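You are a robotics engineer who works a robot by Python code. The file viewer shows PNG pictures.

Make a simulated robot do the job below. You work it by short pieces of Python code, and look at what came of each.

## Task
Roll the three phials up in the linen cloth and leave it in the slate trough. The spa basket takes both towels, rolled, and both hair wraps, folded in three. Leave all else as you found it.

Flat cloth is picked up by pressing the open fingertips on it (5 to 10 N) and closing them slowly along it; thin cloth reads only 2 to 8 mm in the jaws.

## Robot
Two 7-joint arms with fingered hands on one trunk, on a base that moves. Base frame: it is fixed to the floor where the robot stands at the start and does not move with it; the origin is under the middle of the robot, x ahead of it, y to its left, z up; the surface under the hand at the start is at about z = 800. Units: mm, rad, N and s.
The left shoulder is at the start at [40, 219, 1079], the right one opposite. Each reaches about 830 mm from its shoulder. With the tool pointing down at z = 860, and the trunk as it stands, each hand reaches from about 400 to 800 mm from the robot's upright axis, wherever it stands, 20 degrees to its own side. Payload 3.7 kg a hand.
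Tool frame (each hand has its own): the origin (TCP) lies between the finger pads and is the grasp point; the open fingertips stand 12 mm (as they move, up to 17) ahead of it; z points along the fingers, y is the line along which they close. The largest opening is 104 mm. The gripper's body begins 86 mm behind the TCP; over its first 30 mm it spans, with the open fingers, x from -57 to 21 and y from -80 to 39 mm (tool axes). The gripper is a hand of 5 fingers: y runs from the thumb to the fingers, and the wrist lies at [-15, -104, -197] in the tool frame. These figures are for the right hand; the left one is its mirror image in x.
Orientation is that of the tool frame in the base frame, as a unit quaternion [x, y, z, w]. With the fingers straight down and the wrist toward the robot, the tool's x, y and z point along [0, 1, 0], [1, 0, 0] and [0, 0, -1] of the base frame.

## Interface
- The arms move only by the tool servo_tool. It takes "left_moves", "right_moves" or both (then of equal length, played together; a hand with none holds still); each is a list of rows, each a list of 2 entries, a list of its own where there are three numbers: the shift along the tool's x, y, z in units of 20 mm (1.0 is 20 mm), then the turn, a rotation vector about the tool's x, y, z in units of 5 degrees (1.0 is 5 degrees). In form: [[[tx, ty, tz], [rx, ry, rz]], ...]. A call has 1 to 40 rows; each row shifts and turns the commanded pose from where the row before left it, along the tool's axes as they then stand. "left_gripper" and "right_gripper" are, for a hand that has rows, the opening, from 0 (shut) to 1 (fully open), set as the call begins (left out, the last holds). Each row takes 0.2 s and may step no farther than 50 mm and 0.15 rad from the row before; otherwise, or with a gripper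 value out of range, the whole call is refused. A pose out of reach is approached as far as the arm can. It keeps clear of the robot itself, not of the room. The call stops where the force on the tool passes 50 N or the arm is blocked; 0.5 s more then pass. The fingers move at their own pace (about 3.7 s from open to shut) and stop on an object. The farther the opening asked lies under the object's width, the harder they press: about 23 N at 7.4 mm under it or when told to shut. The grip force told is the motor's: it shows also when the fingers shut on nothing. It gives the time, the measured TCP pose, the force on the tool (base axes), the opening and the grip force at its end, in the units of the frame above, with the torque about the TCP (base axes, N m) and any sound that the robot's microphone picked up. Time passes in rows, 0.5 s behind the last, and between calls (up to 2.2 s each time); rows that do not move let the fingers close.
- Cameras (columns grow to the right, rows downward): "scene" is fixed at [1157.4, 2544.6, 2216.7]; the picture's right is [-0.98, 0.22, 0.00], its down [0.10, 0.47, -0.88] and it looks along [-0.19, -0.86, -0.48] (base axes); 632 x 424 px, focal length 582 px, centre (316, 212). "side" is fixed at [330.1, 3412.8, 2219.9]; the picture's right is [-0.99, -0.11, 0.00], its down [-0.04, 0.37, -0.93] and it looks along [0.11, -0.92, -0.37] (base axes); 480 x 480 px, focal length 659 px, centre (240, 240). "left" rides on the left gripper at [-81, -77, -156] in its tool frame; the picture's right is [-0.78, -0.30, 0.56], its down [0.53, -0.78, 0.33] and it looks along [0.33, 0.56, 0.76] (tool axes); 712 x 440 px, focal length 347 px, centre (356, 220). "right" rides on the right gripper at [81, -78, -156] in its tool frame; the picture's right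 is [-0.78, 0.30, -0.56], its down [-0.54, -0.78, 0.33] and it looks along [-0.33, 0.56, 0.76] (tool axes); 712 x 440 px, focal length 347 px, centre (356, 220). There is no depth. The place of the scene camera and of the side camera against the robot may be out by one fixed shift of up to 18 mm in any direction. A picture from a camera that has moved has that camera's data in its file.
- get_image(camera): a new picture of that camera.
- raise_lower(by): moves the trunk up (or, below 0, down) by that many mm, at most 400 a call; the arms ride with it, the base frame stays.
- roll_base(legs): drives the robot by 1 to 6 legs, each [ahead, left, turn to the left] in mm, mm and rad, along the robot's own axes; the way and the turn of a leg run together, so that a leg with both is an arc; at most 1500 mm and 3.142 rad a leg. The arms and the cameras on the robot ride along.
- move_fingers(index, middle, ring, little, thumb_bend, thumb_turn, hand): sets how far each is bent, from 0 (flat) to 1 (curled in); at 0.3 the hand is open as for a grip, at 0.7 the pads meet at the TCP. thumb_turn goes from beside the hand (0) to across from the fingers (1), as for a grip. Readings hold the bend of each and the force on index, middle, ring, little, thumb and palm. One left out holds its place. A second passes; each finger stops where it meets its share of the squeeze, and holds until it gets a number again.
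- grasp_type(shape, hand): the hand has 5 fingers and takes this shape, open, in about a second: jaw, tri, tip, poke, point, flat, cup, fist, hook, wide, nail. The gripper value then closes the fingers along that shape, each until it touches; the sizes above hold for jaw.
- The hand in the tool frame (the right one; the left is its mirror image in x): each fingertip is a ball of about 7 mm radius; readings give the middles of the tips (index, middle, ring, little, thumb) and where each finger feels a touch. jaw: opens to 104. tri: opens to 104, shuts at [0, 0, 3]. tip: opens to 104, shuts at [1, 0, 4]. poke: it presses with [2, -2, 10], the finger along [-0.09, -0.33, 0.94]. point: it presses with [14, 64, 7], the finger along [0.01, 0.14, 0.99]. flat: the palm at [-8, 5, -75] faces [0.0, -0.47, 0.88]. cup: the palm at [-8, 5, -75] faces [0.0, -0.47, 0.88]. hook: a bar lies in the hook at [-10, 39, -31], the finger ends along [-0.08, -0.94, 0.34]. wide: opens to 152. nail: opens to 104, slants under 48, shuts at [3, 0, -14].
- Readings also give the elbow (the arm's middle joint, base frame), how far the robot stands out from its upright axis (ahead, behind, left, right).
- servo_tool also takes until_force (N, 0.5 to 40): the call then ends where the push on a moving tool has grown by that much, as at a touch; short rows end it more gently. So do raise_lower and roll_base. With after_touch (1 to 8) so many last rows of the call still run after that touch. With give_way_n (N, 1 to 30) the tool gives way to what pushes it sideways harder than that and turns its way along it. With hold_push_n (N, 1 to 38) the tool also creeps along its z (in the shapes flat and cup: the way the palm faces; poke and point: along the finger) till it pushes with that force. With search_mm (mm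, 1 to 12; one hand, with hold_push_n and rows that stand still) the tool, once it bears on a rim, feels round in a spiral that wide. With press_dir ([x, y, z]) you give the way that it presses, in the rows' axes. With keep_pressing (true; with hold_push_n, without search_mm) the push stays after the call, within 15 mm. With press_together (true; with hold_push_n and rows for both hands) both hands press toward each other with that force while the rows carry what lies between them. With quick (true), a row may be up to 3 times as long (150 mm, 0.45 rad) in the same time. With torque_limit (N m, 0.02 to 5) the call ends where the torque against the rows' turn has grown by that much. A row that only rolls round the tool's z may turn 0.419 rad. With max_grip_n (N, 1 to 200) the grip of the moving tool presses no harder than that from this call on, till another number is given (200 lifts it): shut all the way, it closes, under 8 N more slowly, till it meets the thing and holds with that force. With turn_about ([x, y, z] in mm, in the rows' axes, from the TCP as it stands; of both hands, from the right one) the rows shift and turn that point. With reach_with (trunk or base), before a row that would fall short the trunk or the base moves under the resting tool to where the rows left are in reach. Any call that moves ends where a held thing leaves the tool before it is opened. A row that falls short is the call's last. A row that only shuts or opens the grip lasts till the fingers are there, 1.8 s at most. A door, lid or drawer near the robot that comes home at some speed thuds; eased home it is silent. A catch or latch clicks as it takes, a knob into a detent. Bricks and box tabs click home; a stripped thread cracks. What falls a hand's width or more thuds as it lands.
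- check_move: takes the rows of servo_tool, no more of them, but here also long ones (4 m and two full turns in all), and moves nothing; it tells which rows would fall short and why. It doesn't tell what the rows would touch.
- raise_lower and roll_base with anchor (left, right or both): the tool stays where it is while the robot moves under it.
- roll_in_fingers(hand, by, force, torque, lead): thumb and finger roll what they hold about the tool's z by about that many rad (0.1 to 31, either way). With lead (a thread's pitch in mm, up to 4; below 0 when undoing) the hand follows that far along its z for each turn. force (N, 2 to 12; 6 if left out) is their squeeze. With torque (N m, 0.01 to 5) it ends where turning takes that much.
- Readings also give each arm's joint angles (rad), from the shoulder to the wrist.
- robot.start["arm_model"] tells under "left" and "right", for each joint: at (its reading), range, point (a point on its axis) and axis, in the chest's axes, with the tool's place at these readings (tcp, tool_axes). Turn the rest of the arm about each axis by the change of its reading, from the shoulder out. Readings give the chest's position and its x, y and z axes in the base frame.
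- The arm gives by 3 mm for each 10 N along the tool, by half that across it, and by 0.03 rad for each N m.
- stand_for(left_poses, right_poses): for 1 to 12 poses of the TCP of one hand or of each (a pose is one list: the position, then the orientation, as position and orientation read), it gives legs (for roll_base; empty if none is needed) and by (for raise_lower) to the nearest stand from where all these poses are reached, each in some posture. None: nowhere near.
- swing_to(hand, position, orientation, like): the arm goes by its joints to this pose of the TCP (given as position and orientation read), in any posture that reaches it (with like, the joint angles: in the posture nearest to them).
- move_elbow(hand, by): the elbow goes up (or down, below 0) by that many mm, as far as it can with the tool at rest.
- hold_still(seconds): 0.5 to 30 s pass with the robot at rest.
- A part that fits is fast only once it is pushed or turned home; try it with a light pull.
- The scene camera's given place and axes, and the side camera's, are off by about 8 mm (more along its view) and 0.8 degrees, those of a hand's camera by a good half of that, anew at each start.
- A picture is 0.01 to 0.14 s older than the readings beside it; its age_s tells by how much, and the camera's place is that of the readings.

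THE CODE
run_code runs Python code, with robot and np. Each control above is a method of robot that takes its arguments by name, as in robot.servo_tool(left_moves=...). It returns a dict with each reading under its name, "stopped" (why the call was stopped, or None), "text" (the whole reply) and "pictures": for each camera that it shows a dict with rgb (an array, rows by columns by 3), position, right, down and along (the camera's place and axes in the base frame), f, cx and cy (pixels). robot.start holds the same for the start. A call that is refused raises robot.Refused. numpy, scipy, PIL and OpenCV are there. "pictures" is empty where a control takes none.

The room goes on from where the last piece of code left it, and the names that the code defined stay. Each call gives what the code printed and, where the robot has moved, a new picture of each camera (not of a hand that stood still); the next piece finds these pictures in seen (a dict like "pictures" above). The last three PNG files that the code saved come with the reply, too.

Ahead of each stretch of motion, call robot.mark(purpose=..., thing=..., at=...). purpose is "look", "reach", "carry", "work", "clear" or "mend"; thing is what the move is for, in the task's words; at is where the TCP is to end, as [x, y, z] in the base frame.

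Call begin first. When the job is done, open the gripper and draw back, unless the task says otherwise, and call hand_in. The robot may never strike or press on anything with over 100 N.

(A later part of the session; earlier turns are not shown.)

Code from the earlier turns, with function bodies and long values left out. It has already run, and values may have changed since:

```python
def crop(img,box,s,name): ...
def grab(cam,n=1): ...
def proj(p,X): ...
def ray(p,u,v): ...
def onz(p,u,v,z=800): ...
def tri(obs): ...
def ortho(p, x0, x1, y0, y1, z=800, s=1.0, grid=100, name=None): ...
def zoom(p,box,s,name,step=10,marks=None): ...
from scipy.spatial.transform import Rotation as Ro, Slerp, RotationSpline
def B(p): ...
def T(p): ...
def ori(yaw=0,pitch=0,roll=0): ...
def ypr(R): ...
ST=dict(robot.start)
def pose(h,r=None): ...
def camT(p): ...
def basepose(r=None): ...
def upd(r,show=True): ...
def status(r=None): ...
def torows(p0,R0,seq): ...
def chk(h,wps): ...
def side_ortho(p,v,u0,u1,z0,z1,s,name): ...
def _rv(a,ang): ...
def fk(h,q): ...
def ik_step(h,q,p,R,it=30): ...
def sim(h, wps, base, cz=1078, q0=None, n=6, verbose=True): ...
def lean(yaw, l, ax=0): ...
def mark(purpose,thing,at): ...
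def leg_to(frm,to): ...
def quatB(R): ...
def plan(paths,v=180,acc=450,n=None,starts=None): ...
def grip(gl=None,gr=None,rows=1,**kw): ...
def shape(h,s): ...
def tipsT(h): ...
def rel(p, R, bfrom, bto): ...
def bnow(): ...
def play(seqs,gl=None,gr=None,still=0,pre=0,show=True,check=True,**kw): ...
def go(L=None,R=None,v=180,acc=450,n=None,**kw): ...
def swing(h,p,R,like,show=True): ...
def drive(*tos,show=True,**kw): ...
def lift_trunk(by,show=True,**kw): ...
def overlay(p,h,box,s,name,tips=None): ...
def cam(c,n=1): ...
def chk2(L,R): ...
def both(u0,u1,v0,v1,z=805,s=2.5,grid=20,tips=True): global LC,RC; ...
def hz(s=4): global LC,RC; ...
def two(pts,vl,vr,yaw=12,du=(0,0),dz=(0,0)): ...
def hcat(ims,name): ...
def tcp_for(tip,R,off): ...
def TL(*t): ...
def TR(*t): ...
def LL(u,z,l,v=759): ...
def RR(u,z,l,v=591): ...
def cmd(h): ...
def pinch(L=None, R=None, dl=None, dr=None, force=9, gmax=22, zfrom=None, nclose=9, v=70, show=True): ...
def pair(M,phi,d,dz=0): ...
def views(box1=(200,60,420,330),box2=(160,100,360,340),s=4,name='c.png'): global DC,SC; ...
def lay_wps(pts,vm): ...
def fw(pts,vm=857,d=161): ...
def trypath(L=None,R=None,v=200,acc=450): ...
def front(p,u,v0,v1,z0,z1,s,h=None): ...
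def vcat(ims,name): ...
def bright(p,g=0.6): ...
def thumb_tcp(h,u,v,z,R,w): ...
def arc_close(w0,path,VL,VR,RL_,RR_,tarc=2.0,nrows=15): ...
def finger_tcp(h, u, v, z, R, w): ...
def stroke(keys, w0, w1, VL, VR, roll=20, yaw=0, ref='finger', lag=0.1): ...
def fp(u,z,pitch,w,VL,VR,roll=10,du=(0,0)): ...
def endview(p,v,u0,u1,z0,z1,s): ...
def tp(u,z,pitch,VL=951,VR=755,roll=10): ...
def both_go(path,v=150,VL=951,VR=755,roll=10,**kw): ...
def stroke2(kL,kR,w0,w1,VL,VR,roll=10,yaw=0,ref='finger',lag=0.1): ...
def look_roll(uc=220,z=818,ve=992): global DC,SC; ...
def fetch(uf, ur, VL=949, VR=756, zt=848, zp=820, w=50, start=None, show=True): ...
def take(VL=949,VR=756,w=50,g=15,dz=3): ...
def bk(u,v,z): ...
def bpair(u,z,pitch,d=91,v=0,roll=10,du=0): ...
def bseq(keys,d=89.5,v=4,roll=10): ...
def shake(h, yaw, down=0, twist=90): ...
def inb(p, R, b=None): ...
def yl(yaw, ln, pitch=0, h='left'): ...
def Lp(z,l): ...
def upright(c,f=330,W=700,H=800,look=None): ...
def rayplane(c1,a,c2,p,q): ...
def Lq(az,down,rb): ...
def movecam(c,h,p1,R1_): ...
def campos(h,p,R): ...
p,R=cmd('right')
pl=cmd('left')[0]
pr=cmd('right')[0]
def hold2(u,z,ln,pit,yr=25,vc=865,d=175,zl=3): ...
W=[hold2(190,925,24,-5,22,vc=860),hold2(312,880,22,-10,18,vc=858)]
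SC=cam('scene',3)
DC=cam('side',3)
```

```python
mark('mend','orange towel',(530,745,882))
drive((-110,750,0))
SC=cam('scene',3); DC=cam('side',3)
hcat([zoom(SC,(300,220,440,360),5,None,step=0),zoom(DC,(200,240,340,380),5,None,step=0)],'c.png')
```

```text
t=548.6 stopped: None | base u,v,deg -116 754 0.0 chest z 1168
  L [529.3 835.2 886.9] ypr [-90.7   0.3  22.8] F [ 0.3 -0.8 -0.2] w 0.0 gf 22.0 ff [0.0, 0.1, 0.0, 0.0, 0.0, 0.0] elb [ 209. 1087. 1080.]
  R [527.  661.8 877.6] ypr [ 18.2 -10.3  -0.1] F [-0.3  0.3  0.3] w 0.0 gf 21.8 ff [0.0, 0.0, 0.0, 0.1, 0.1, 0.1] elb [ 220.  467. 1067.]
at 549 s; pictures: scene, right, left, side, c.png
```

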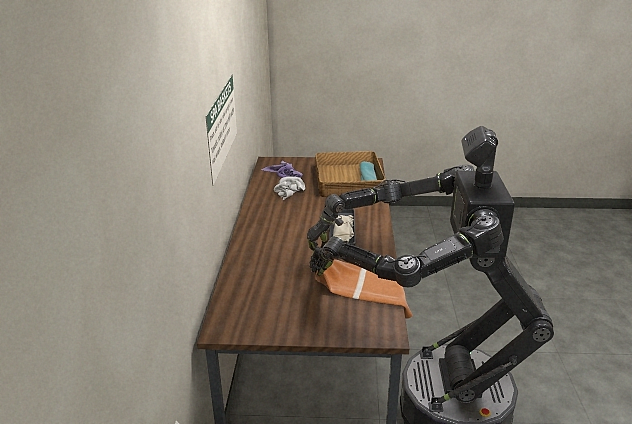

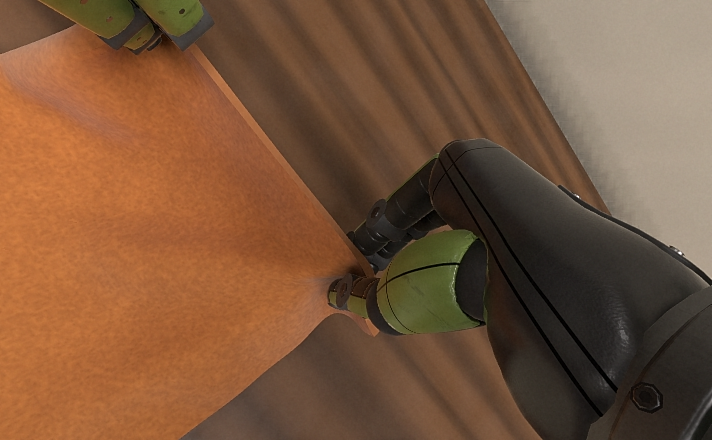

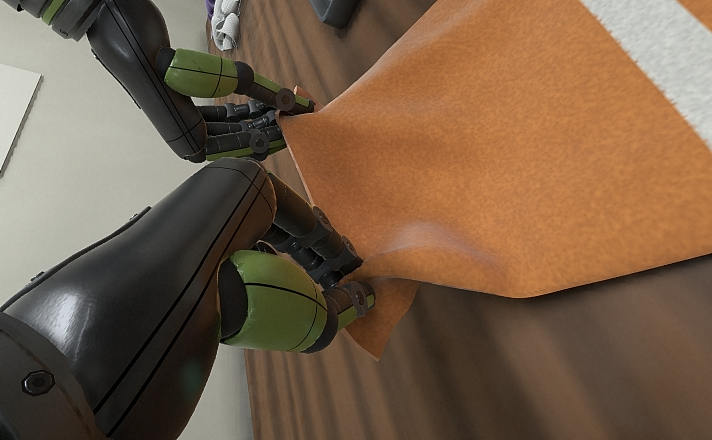

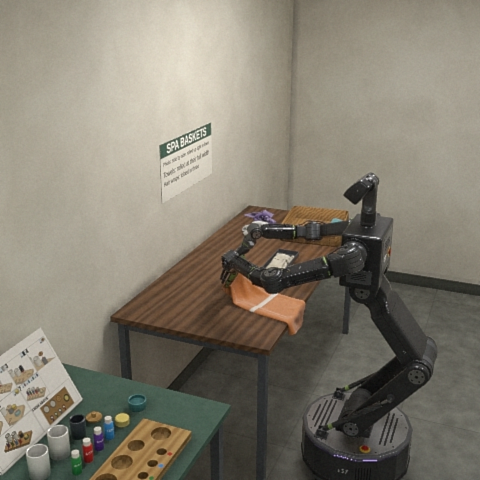

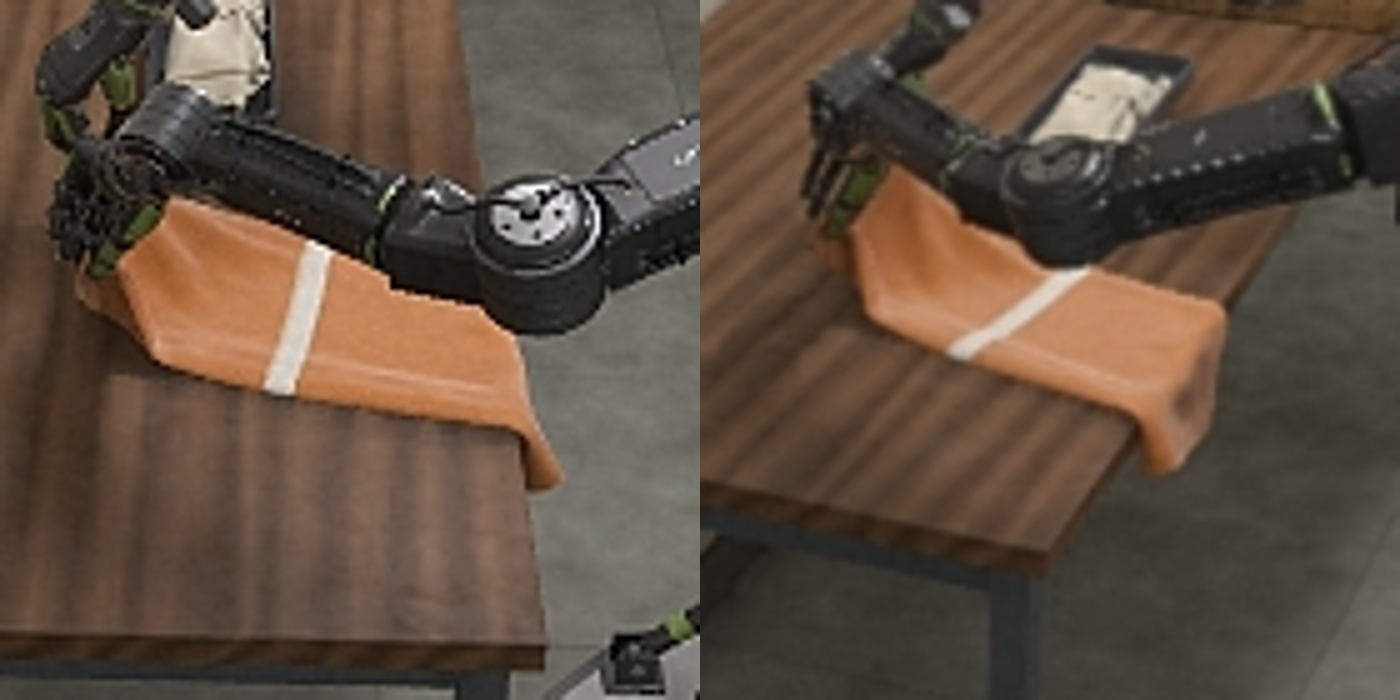

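```python
bb=(*basepose()[:2],np.degrees(basepose()[2]))
W=[hold2(560,1060,40,18,18,vc=752,d=174),hold2(612,1285,60,45,15,vc=756,d=174)]
print(trypath(L=[w[0] for w in W],R=[w[1] for w in W],v=170,acc=250)[:500])
mark('mend','orange towel',(612,756,1285))
go(L=[w[0] for w in W],R=[w[1] for w in W],v=170,acc=250,still=2)
SC=cam('scene',3); DC=cam('side',3)
hcat([zoom(SC,(260,150,380,310),5,None,step=0),zoom(DC,(180,170,300,330),5,None,step=0)],'c.png')
```

```text
N=16 every row is in reach
t=552.9 stopped: None | base u,v,deg -116 754 0.0 chest z 1169
  L [ 606.6  843.8 1288.7] ypr [-90.6   0.2  60.8] F [ 0.3 -0.8 -0.6] w 0.0 gf 21.7 ff [0.0, 0.0, 0.1, 0.1, 0.0, 0.0] elb [ 221. 1068. 1242.]
  R [ 614.   672.1 1284.7] ypr [15.6 44.6 -0.3] F [-0.4  0.3  0.1] w 0.0 gf 22.0 ff [0.0, 0.0, 0.1, 0.1, 0.0, 0.1] elb [ 232.  446. 1178.]
   > left joints allow a turn about the tool's z of: [0.524, -3.491]
   > right joints allow a turn about the tool's z of: [1.571, -1.047]
at 557 s; pictures: scene, right, left, side, c.png
```

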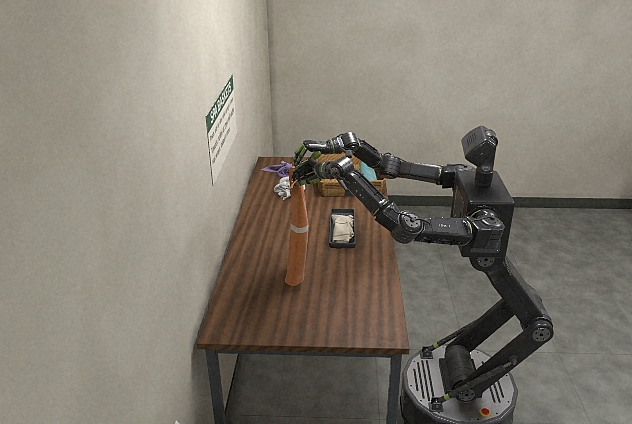

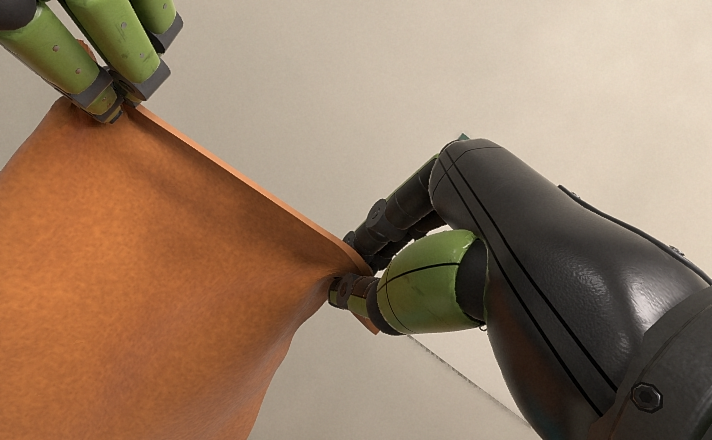

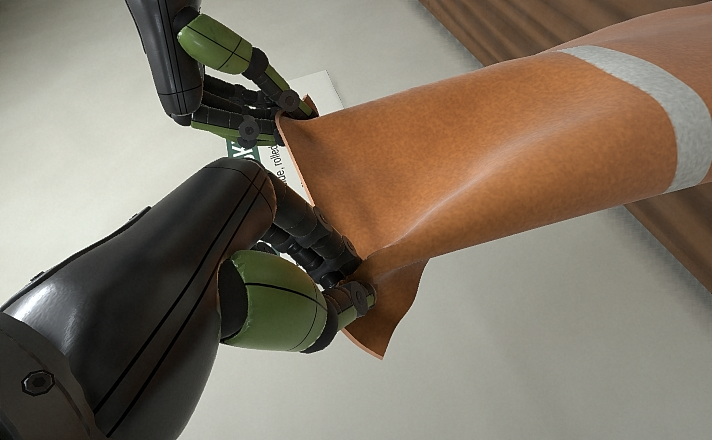

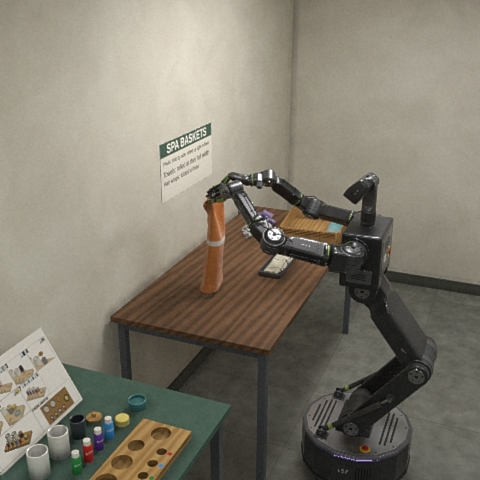

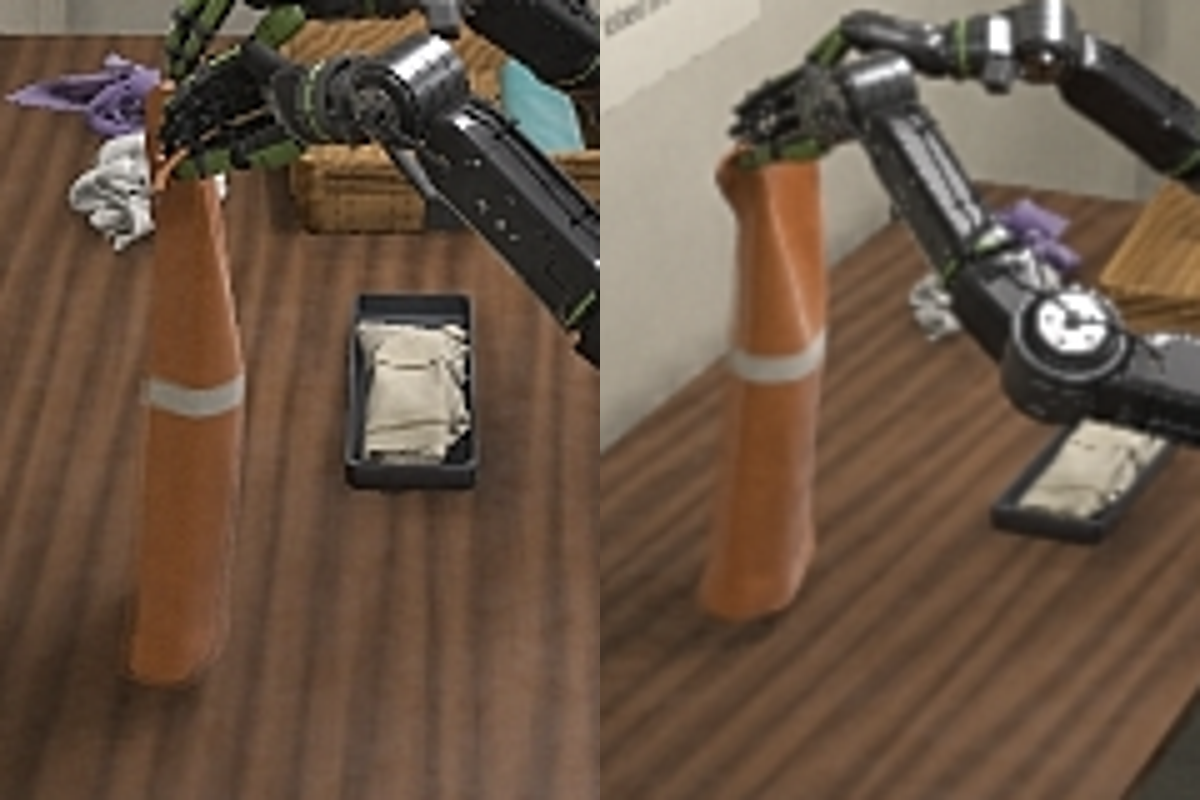

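```python
pl,Rl=cmd('left'); pr,Rr=cmd('right')
sl=Slerp([0,1],Ro.from_matrix([Rl,ori(-12,45,0)]))
for s in(0,.4,.55,.7,.85):
    R=sl(s).as_matrix(); p=pl+[0,-12*s,0]
    print(s,R.round(2).T.tolist(),'cam-cam',np.linalg.norm(campos('left',p,R)-campos('right',pr,Rr)).round(),campos('left',p,R).round(),campos('right',pr,Rr).round())
print(trypath(L=[(pl+[0,-9,0],sl(.65).as_matrix())],v=120,acc=250)[:400])
```

```text
0 [[0.5, 0.0, 0.87], [0.0, -1.0, 0.0], [0.87, 0.0, -0.5]] cam-cam 219.0 [ 431.  922. 1297.] [ 433.  707. 1340.]
0.4 [[0.52, 0.54, 0.66], [0.32, -0.84, 0.43], [0.79, -0.01, -0.61]] cam-cam 162.0 [ 416.  862. 1296.] [ 433.  707. 1340.]
0.55 [[0.47, 0.71, 0.53], [0.44, -0.71, 0.55], [0.76, -0.03, -0.65]] cam-cam 139.0 [ 415.  840. 1304.] [ 433.  707. 1340.]
0.7 [[0.41, 0.84, 0.36], [0.54, -0.54, 0.64], [0.74, -0.06, -0.67]] cam-cam 116.0 [ 417.  819. 1314.] [ 433.  707. 1340.]
0.85 [[0.32, 0.93, 0.19], [0.63, -0.35, 0.69], [0.71, -0.1, -0.69]] cam-cam 96.0 [ 421.  802. 1328.] [ 433.  707. 1340.]
N=15 every row is in reach
at 559 s; pictures: scene, side
```

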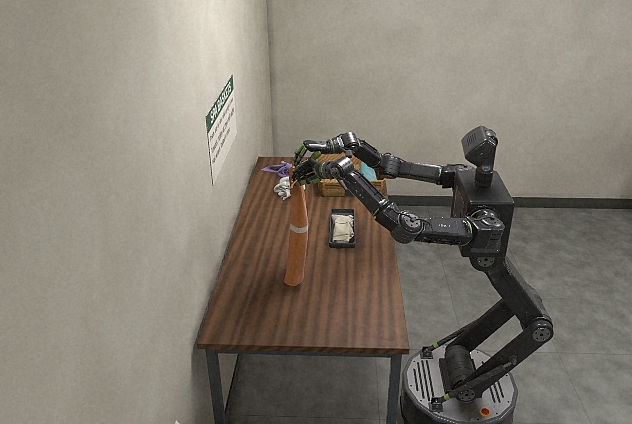

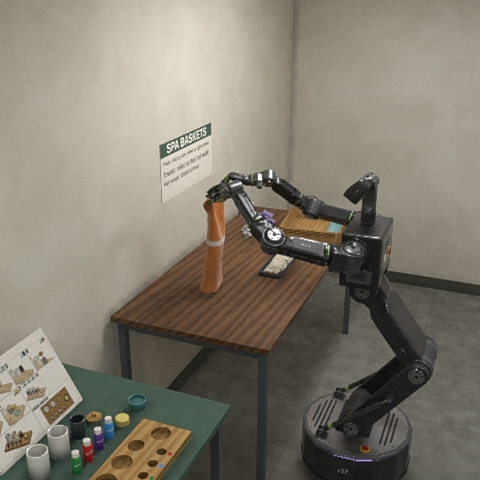

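```python
go(L=[(pl+[0,-20,0],sl(.65).as_matrix())],v=130,acc=300,still=2)
SC=cam('scene',3); DC=cam('side',3)
hcat([zoom(SC,(260,150,380,310),5,None,step=0),zoom(DC,(180,170,300,330),5,None,step=0)],'c.png')
```

```text
t=562.6 stopped: None | base u,v,deg -116 754 0.0 chest z 1169
  L [ 606.6  823.8 1289. ] ypr [-50.6  38.6  32.7] F [ 0.3 -0.5 -0.6] w 0.0 gf 22.3 ff [0.0, 0.0, 0.0, 0.0, 0.1, 0.1] elb [ 220. 1084. 1217.]
  R [ 614.2  671.8 1284.4] ypr [15.4 44.5 -0.1] F [-0.2 -0.3  0.1] w 0.0 gf 22.3 ff [0.0, 0.0, 0.0, 0.0, 0.0, 0.0] elb [ 232.  446. 1178.]
   > left joints allow a turn about the tool's z of: [0.873, -2.094]
at 563 s; pictures: scene, left, side, c.png
```

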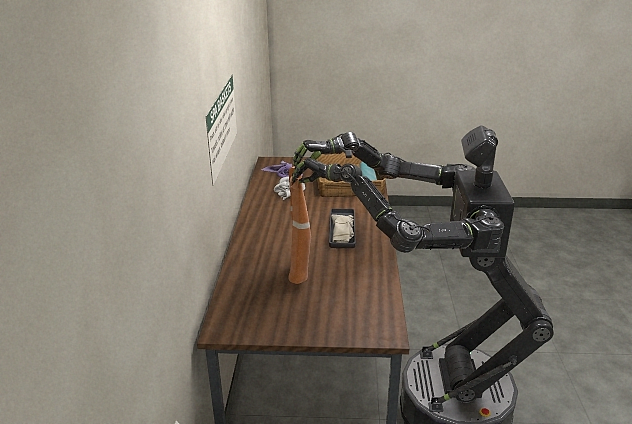

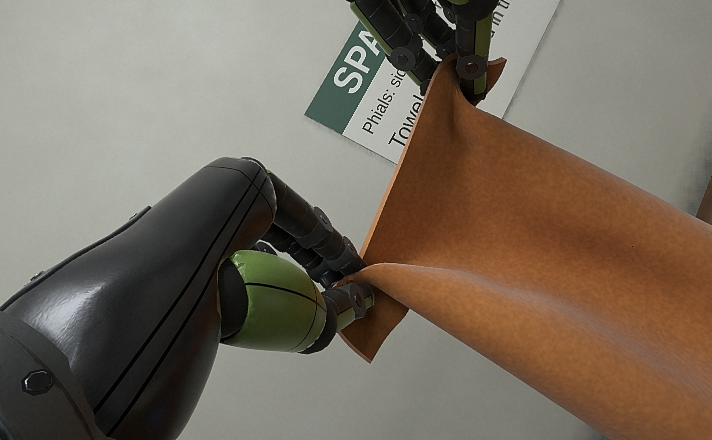

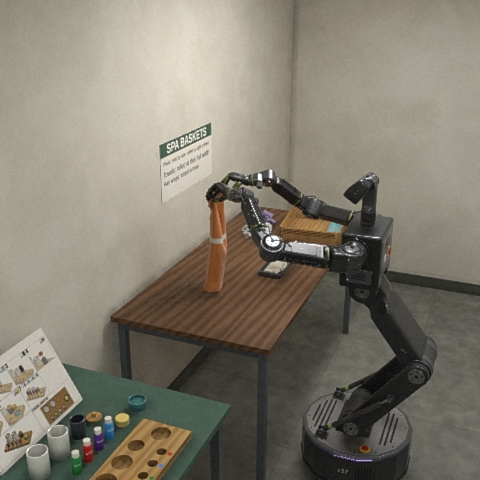

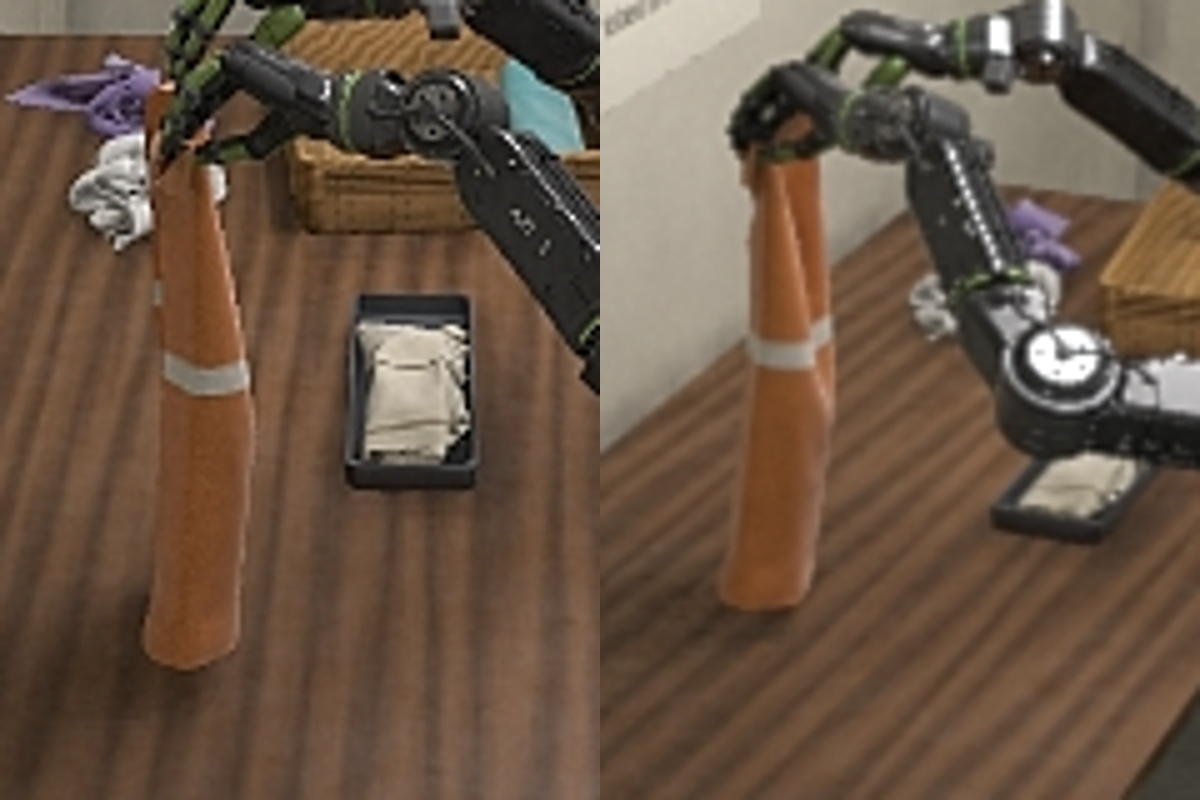

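```python
Rm=sl(.35).as_matrix()
wl=[((585,830,1245),sl(.5).as_matrix()),((325,842,995),Rm)]
wr=[((588,672,1242),ori(15,45,0)),((328,674,992),ori(13,50,0))]
print(trypath(L=wl,R=wr,v=150,acc=250)[:300])
mark('work','orange towel',(168,758,815))
go(L=wl,R=wr,v=150,acc=250)
SC=cam('scene',3); DC=cam('side',3)
hcat([zoom(SC,(270,200,410,330),5,None,step=0),zoom(DC,(180,220,320,350),5,None,step=0)],'c.png')
both(300,680,580,960,806,2,20,tips=False)
```

```text
N=18 every row is in reach
t=567.0 stopped: None | base u,v,deg -116 754 0.0 chest z 1168
  L [327.3 844.4 990.8] ypr [-72.7  23.3  50.1] F [ 0.1 -3.3 -0.2] w 0.0 gf 22.0 ff [0.0, 0.1, 0.0, 0.1, 0.0, 0.0] elb [  71. 1227. 1045.]
  R [326.4 671.8 994.1] ypr [13.6 49.6 -0.3] F [0.4 2.5 0. ] w 0.0 gf 22.4 ff [0.0, 0.1, 0.0, 0.0, 0.0, 0.1] elb [ 51. 336. 954.]
   > left joints allow a turn about the tool's z of: [4.712, -2.269]
   > right joints allow a turn about the tool's z of: [1.396, -5.061]
at 567 s; pictures: scene, right, left, side, c.png, a.png, b.png
```

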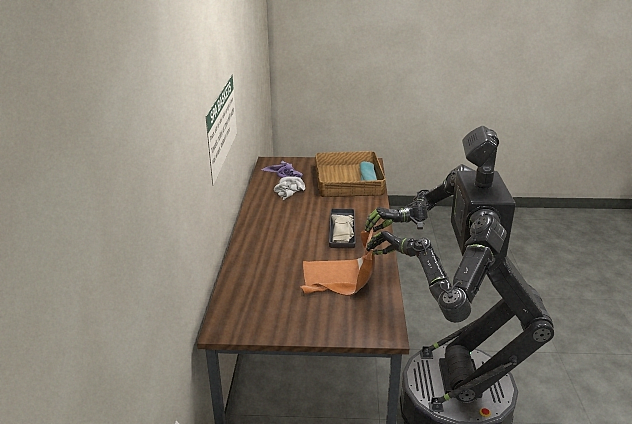

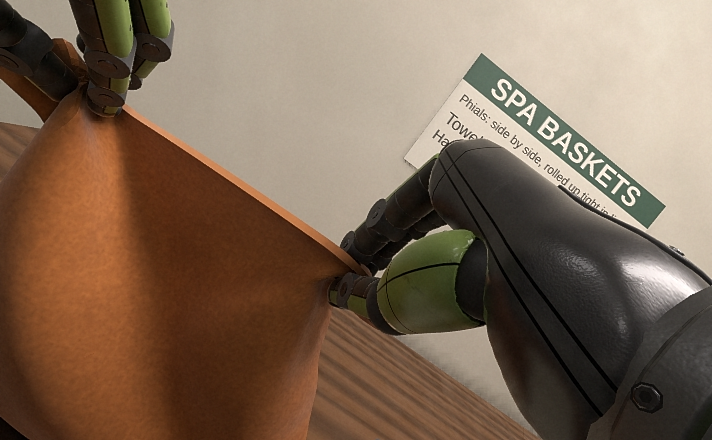

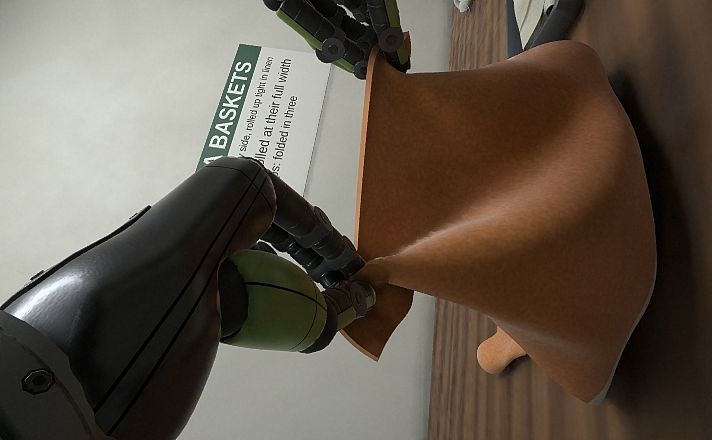

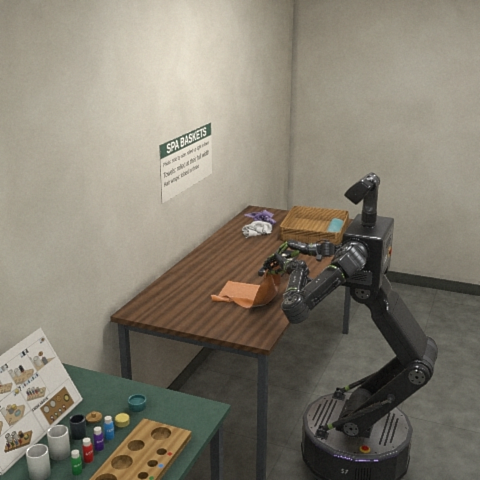

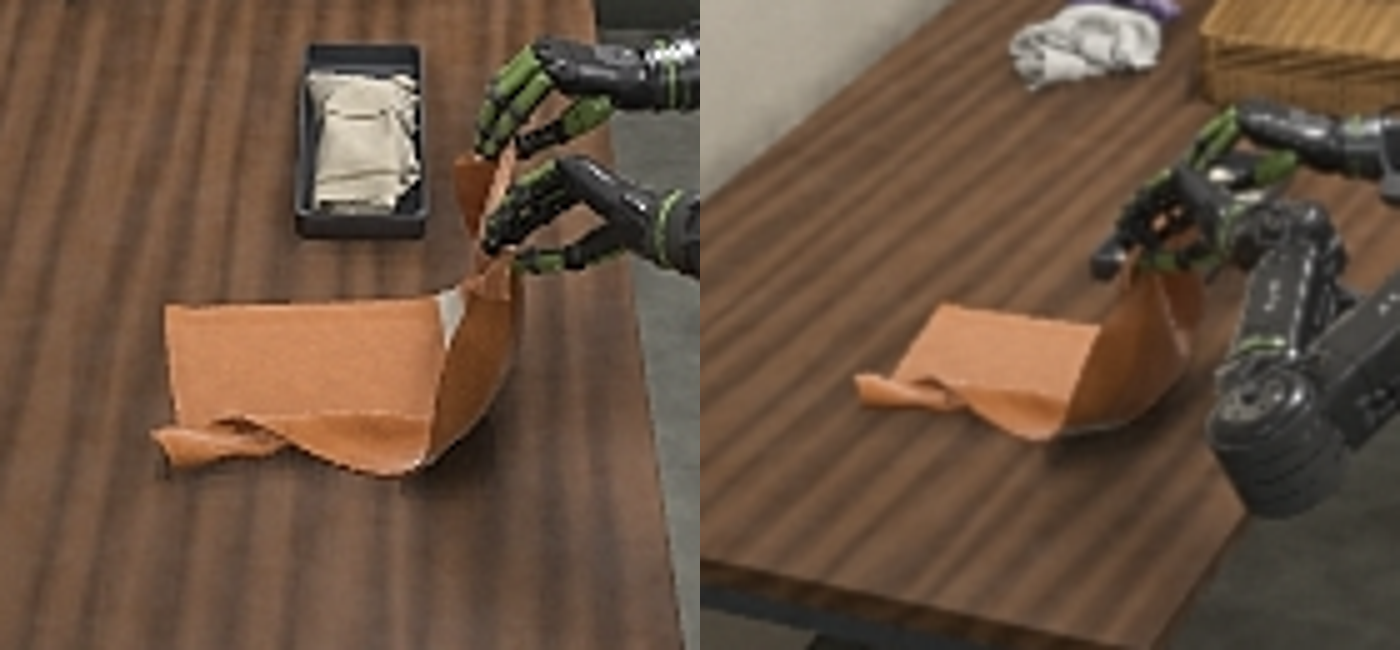

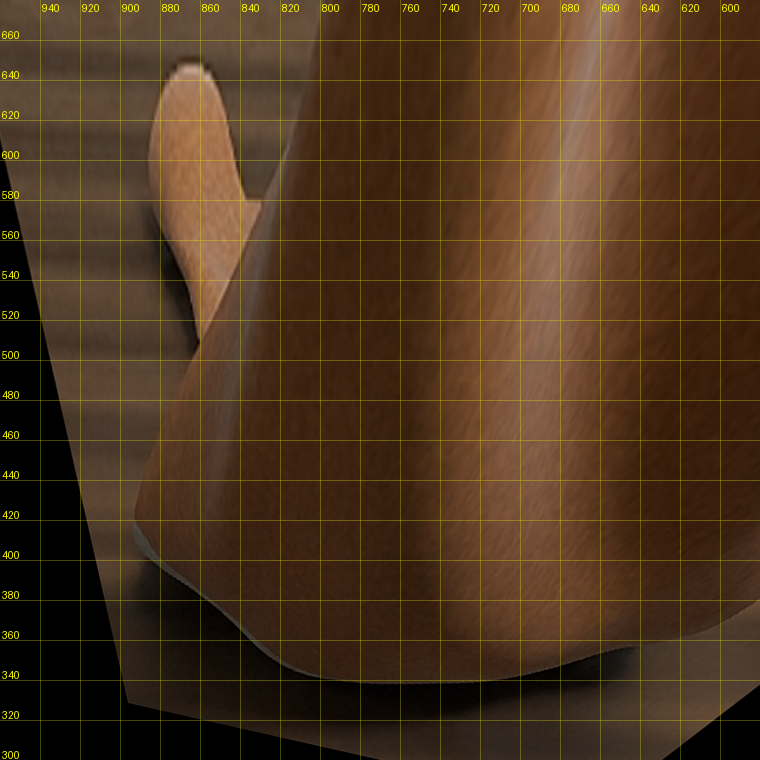

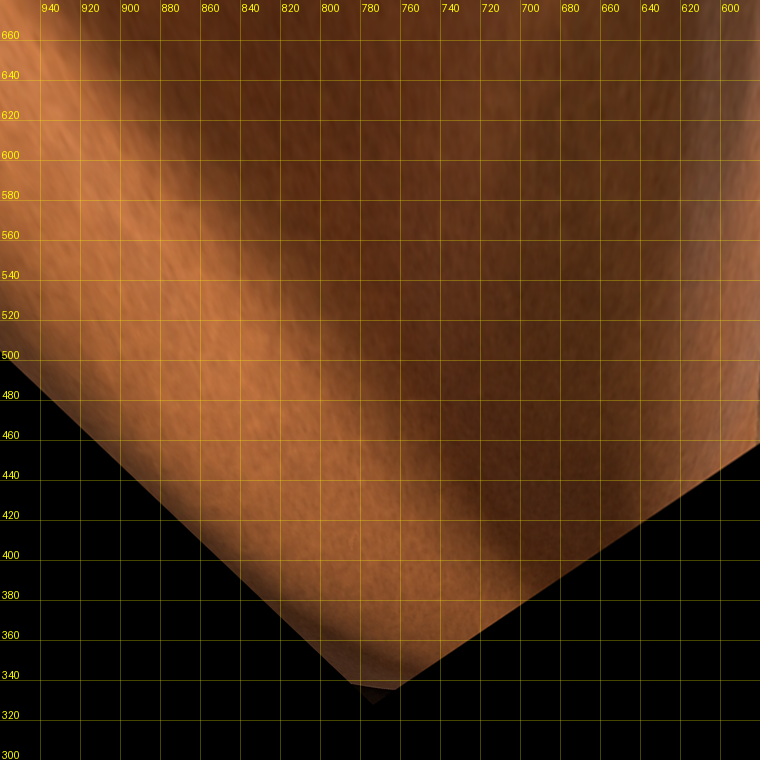

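```python
SC=cam('scene',8); DC=cam('side',8); LC=cam('left',2)
hcat([zoom(SC,(295,270,365,302),11,None,step=0),zoom(DC,(205,283,265,311),12.5,None,step=0)],'a.png')
zoom(LC,(450,300,560,400),8,'b.png',step=0)
ortho(SC,300,660,600,960,806,2.4,20,'c.png')
```

```text
at 567 s; pictures: a.png, b.png, c.png
```

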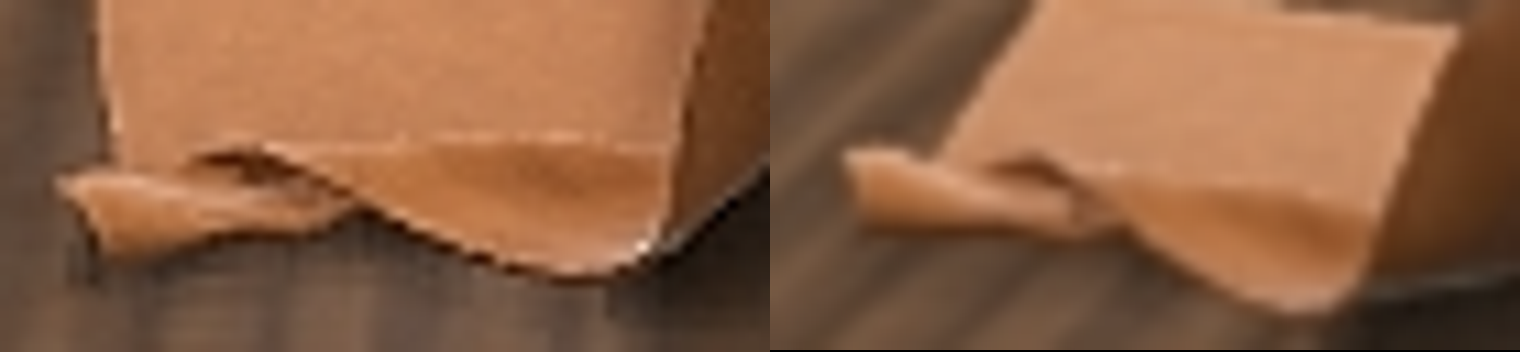

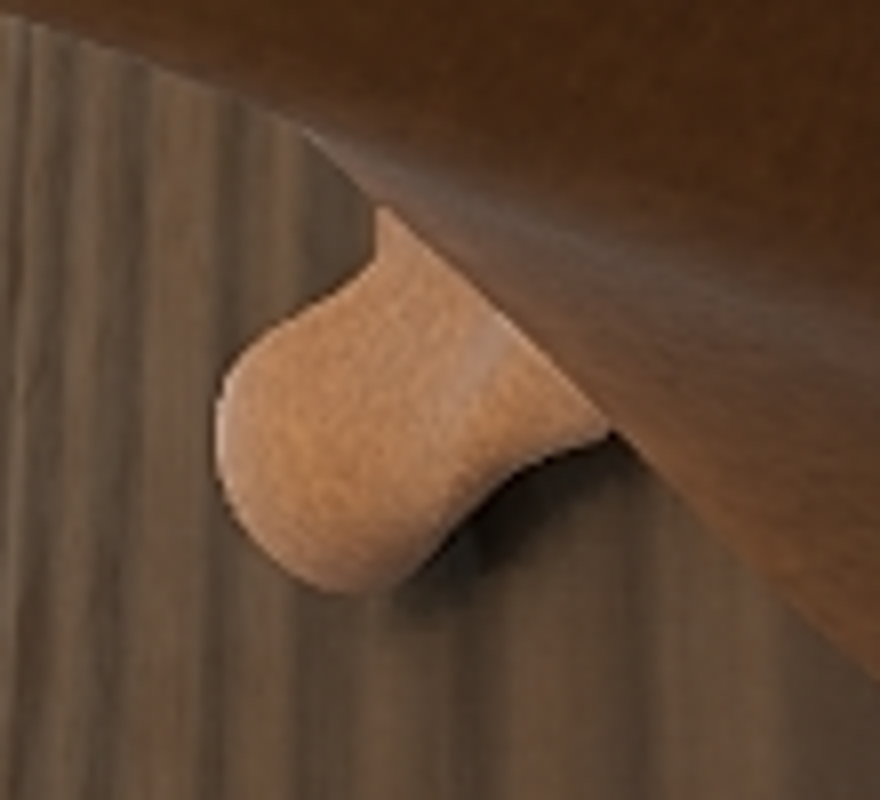

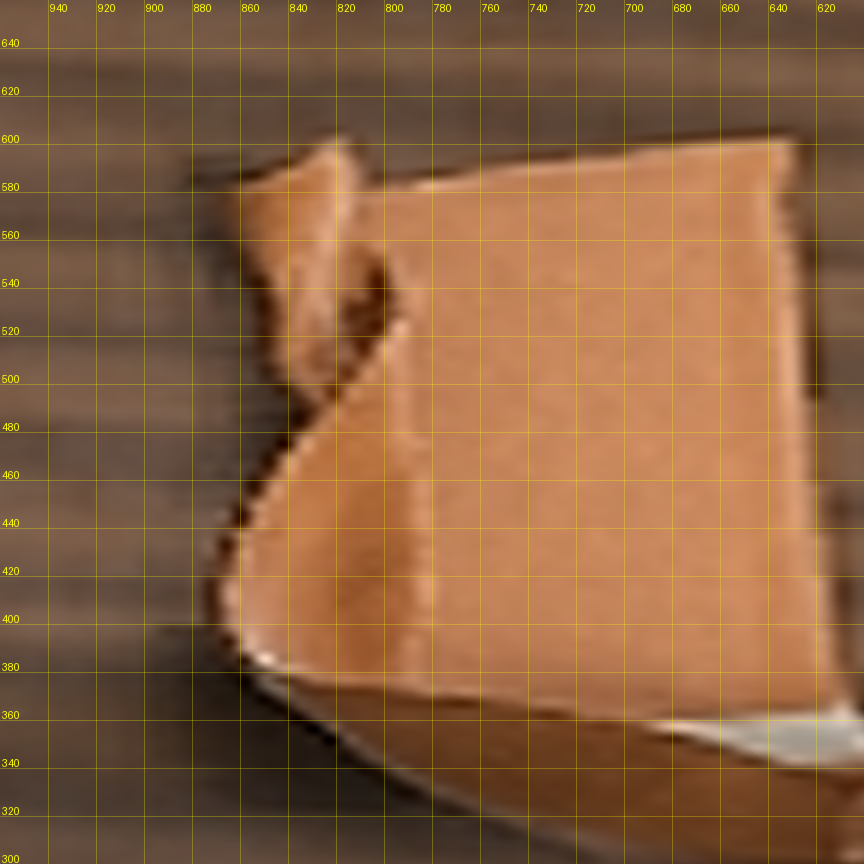

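```python
p,R=cmd('left'); 
drive((-300,765,0),anchor='both',show=False)
wl=[((245,841,895),lean(-85,58,0)),((160,842,818),lean(-88,72,0))]
wr=[((243,670,897),ori(12,56,2)),((158,670,818),ori(10,62,4))]
print(trypath(L=wl,R=wr,v=120,acc=250)[:300])
go(L=wl,R=wr,v=120,acc=250)
SC=cam('scene',4); DC=cam('side',4)
hcat([zoom(SC,(290,230,440,330),5,None,step=0),zoom(DC,(195,250,345,350),5,None,step=0)],'c.png')
ortho(SC,100,660,600,960,806,1.6,20,'a.png')
```

```text
N=14 every row is in reach
t=575.2 stopped: None | base u,v,deg -300 764 0.0 chest z 1168
  L [161.3 842.3 816.1] ypr [-90.2   2.3  72.8] F [-0.  -2.3  0.1] w 0.0 gf 21.8 ff [0.0, 0.0, 0.1, 0.1, 0.0, 0.1] elb [-172. 1194.  948.]
  R [156.1 667.6 819.6] ypr [10.9 61.3  3.6] F [0.2 1.8 0.3] w 0.0 gf 22.4 ff [0.1, 0.1, 0.0, 0.0, 0.0, 0.0] elb [-241.  381.  896.]
   > left joints allow a turn about the tool's z of: [3.142, -0.175]
   > right joints allow a turn about the tool's z of: [1.92, -5.061]
at 575 s; pictures: scene, right, left, side, c.png, a.png
```

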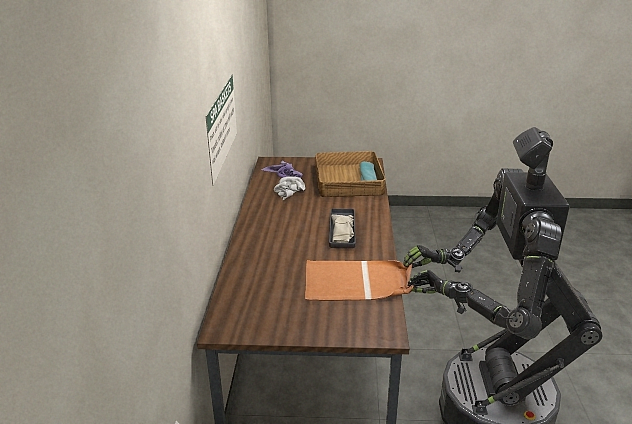

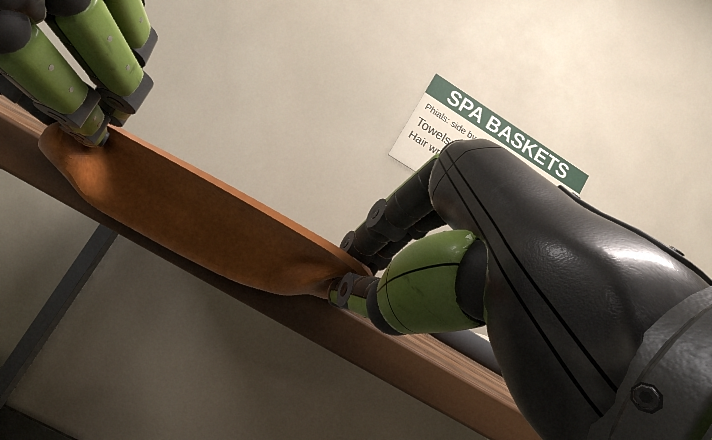

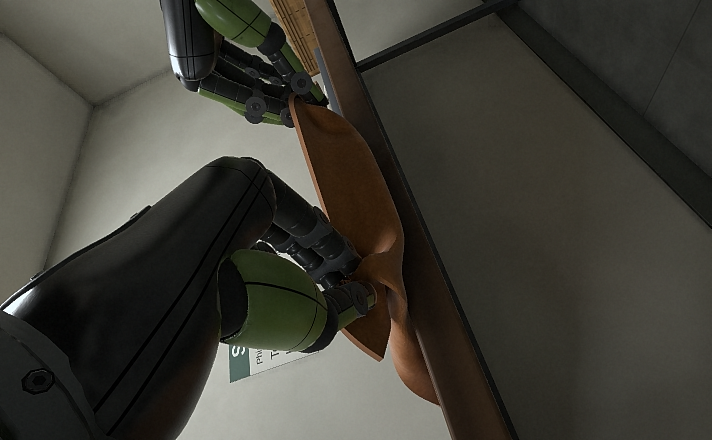

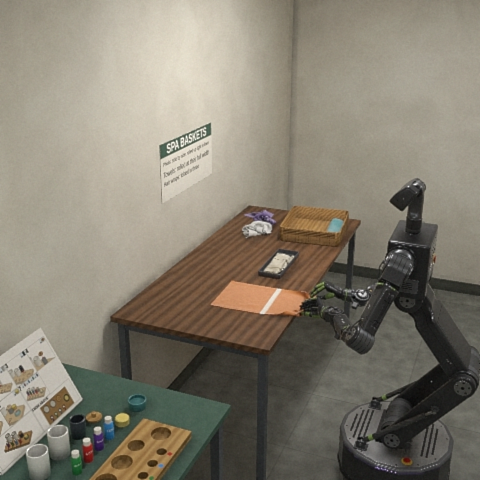

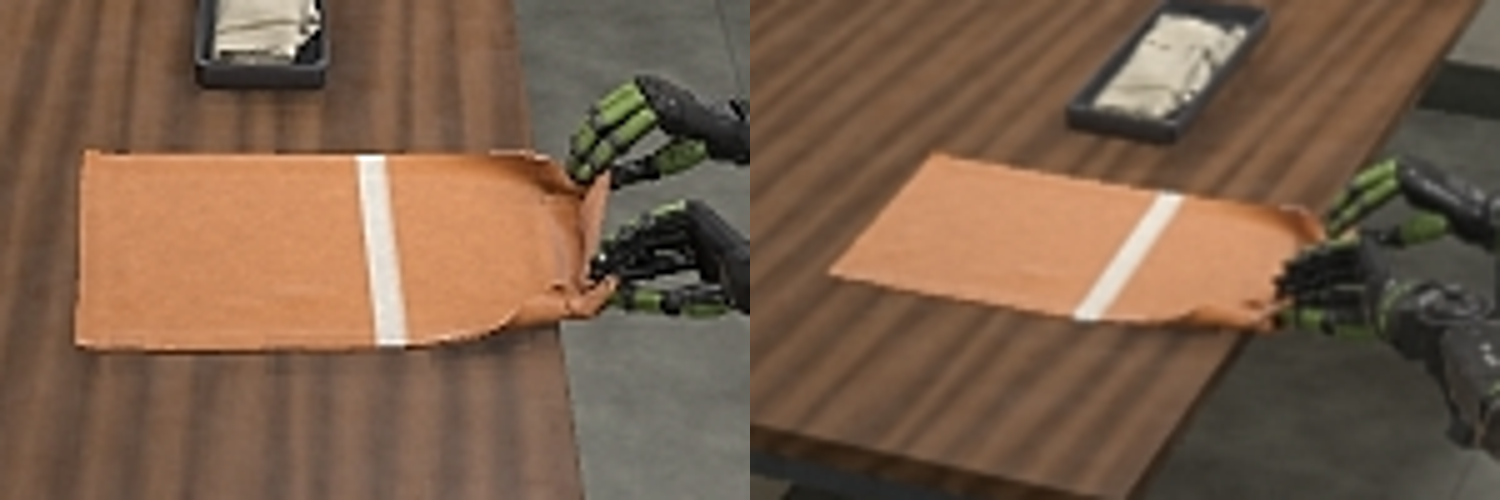

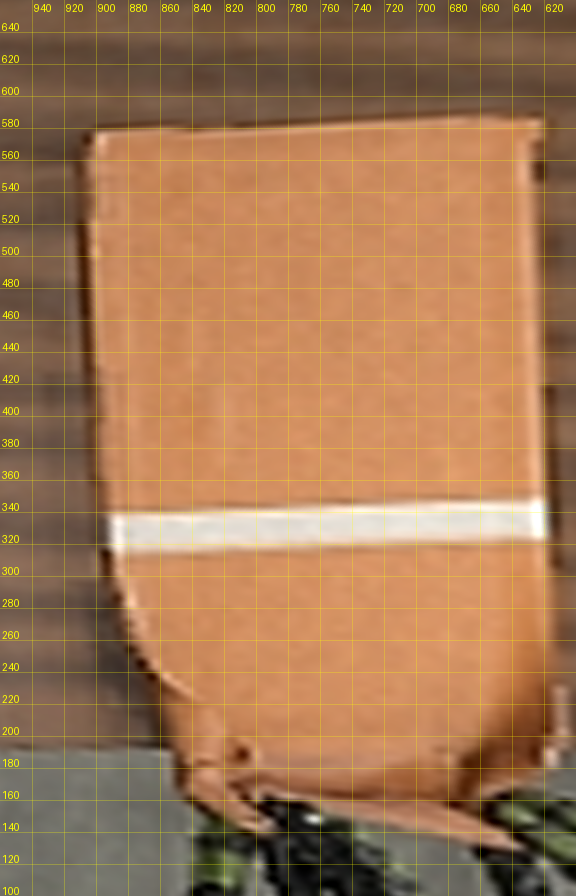

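```python
VL,VR=870,684
pl,Rl=cmd('left'); pr,Rr=cmd('right')
mark('clear','orange towel',(90,777,790))
L1,R1_=tp(92,790,58,VL,VR)
wl=[(pl+[-3,6,-3],Rl),(pl+[-40,16,-10],Rl),L1]
wr=[(pr+[-3,0,-3],Rr),(pr+[-40,0,-12],Rr),R1_]
grip(gl=50/104,gr=50/104,rows=3,show=False)
go(L=wl,R=wr,v=130,acc=200)
SC=cam('scene',4); DC=cam('side',4)
hcat([zoom(SC,(340,240,460,330),6,None,step=0),zoom(DC,(240,260,360,350),6,None,step=0)],'c.png')
```

```text
t=583.6 stopped: None | base u,v,deg -300 764 0.0 chest z 1167
  L [ 98.1 870.4 788.4] ypr [ -0.4  58.9 -10.3] F [ 0.3 -0.3 -0.5] w 50.8 gf 0.0 ff [0.1, 0.1, 0.0, 0.0, 0.1, 0.0] elb [-296. 1136.  892.]
  R [ 91.3 683.2 786.7] ypr [ 1.7 57.7  9. ] F [-0.2  0.3  0.5] w 49.5 gf 0.0 ff [0.1, 0.0, 0.0, 0.0, 0.0, 0.0] elb [-286.  400.  886.]
   > left joints allow a turn about the tool's z of: [4.887, -1.745]
   > right joints allow a turn about the tool's z of: [1.745, -4.887]
at 584 s; pictures: scene, right, left, side, c.png
```

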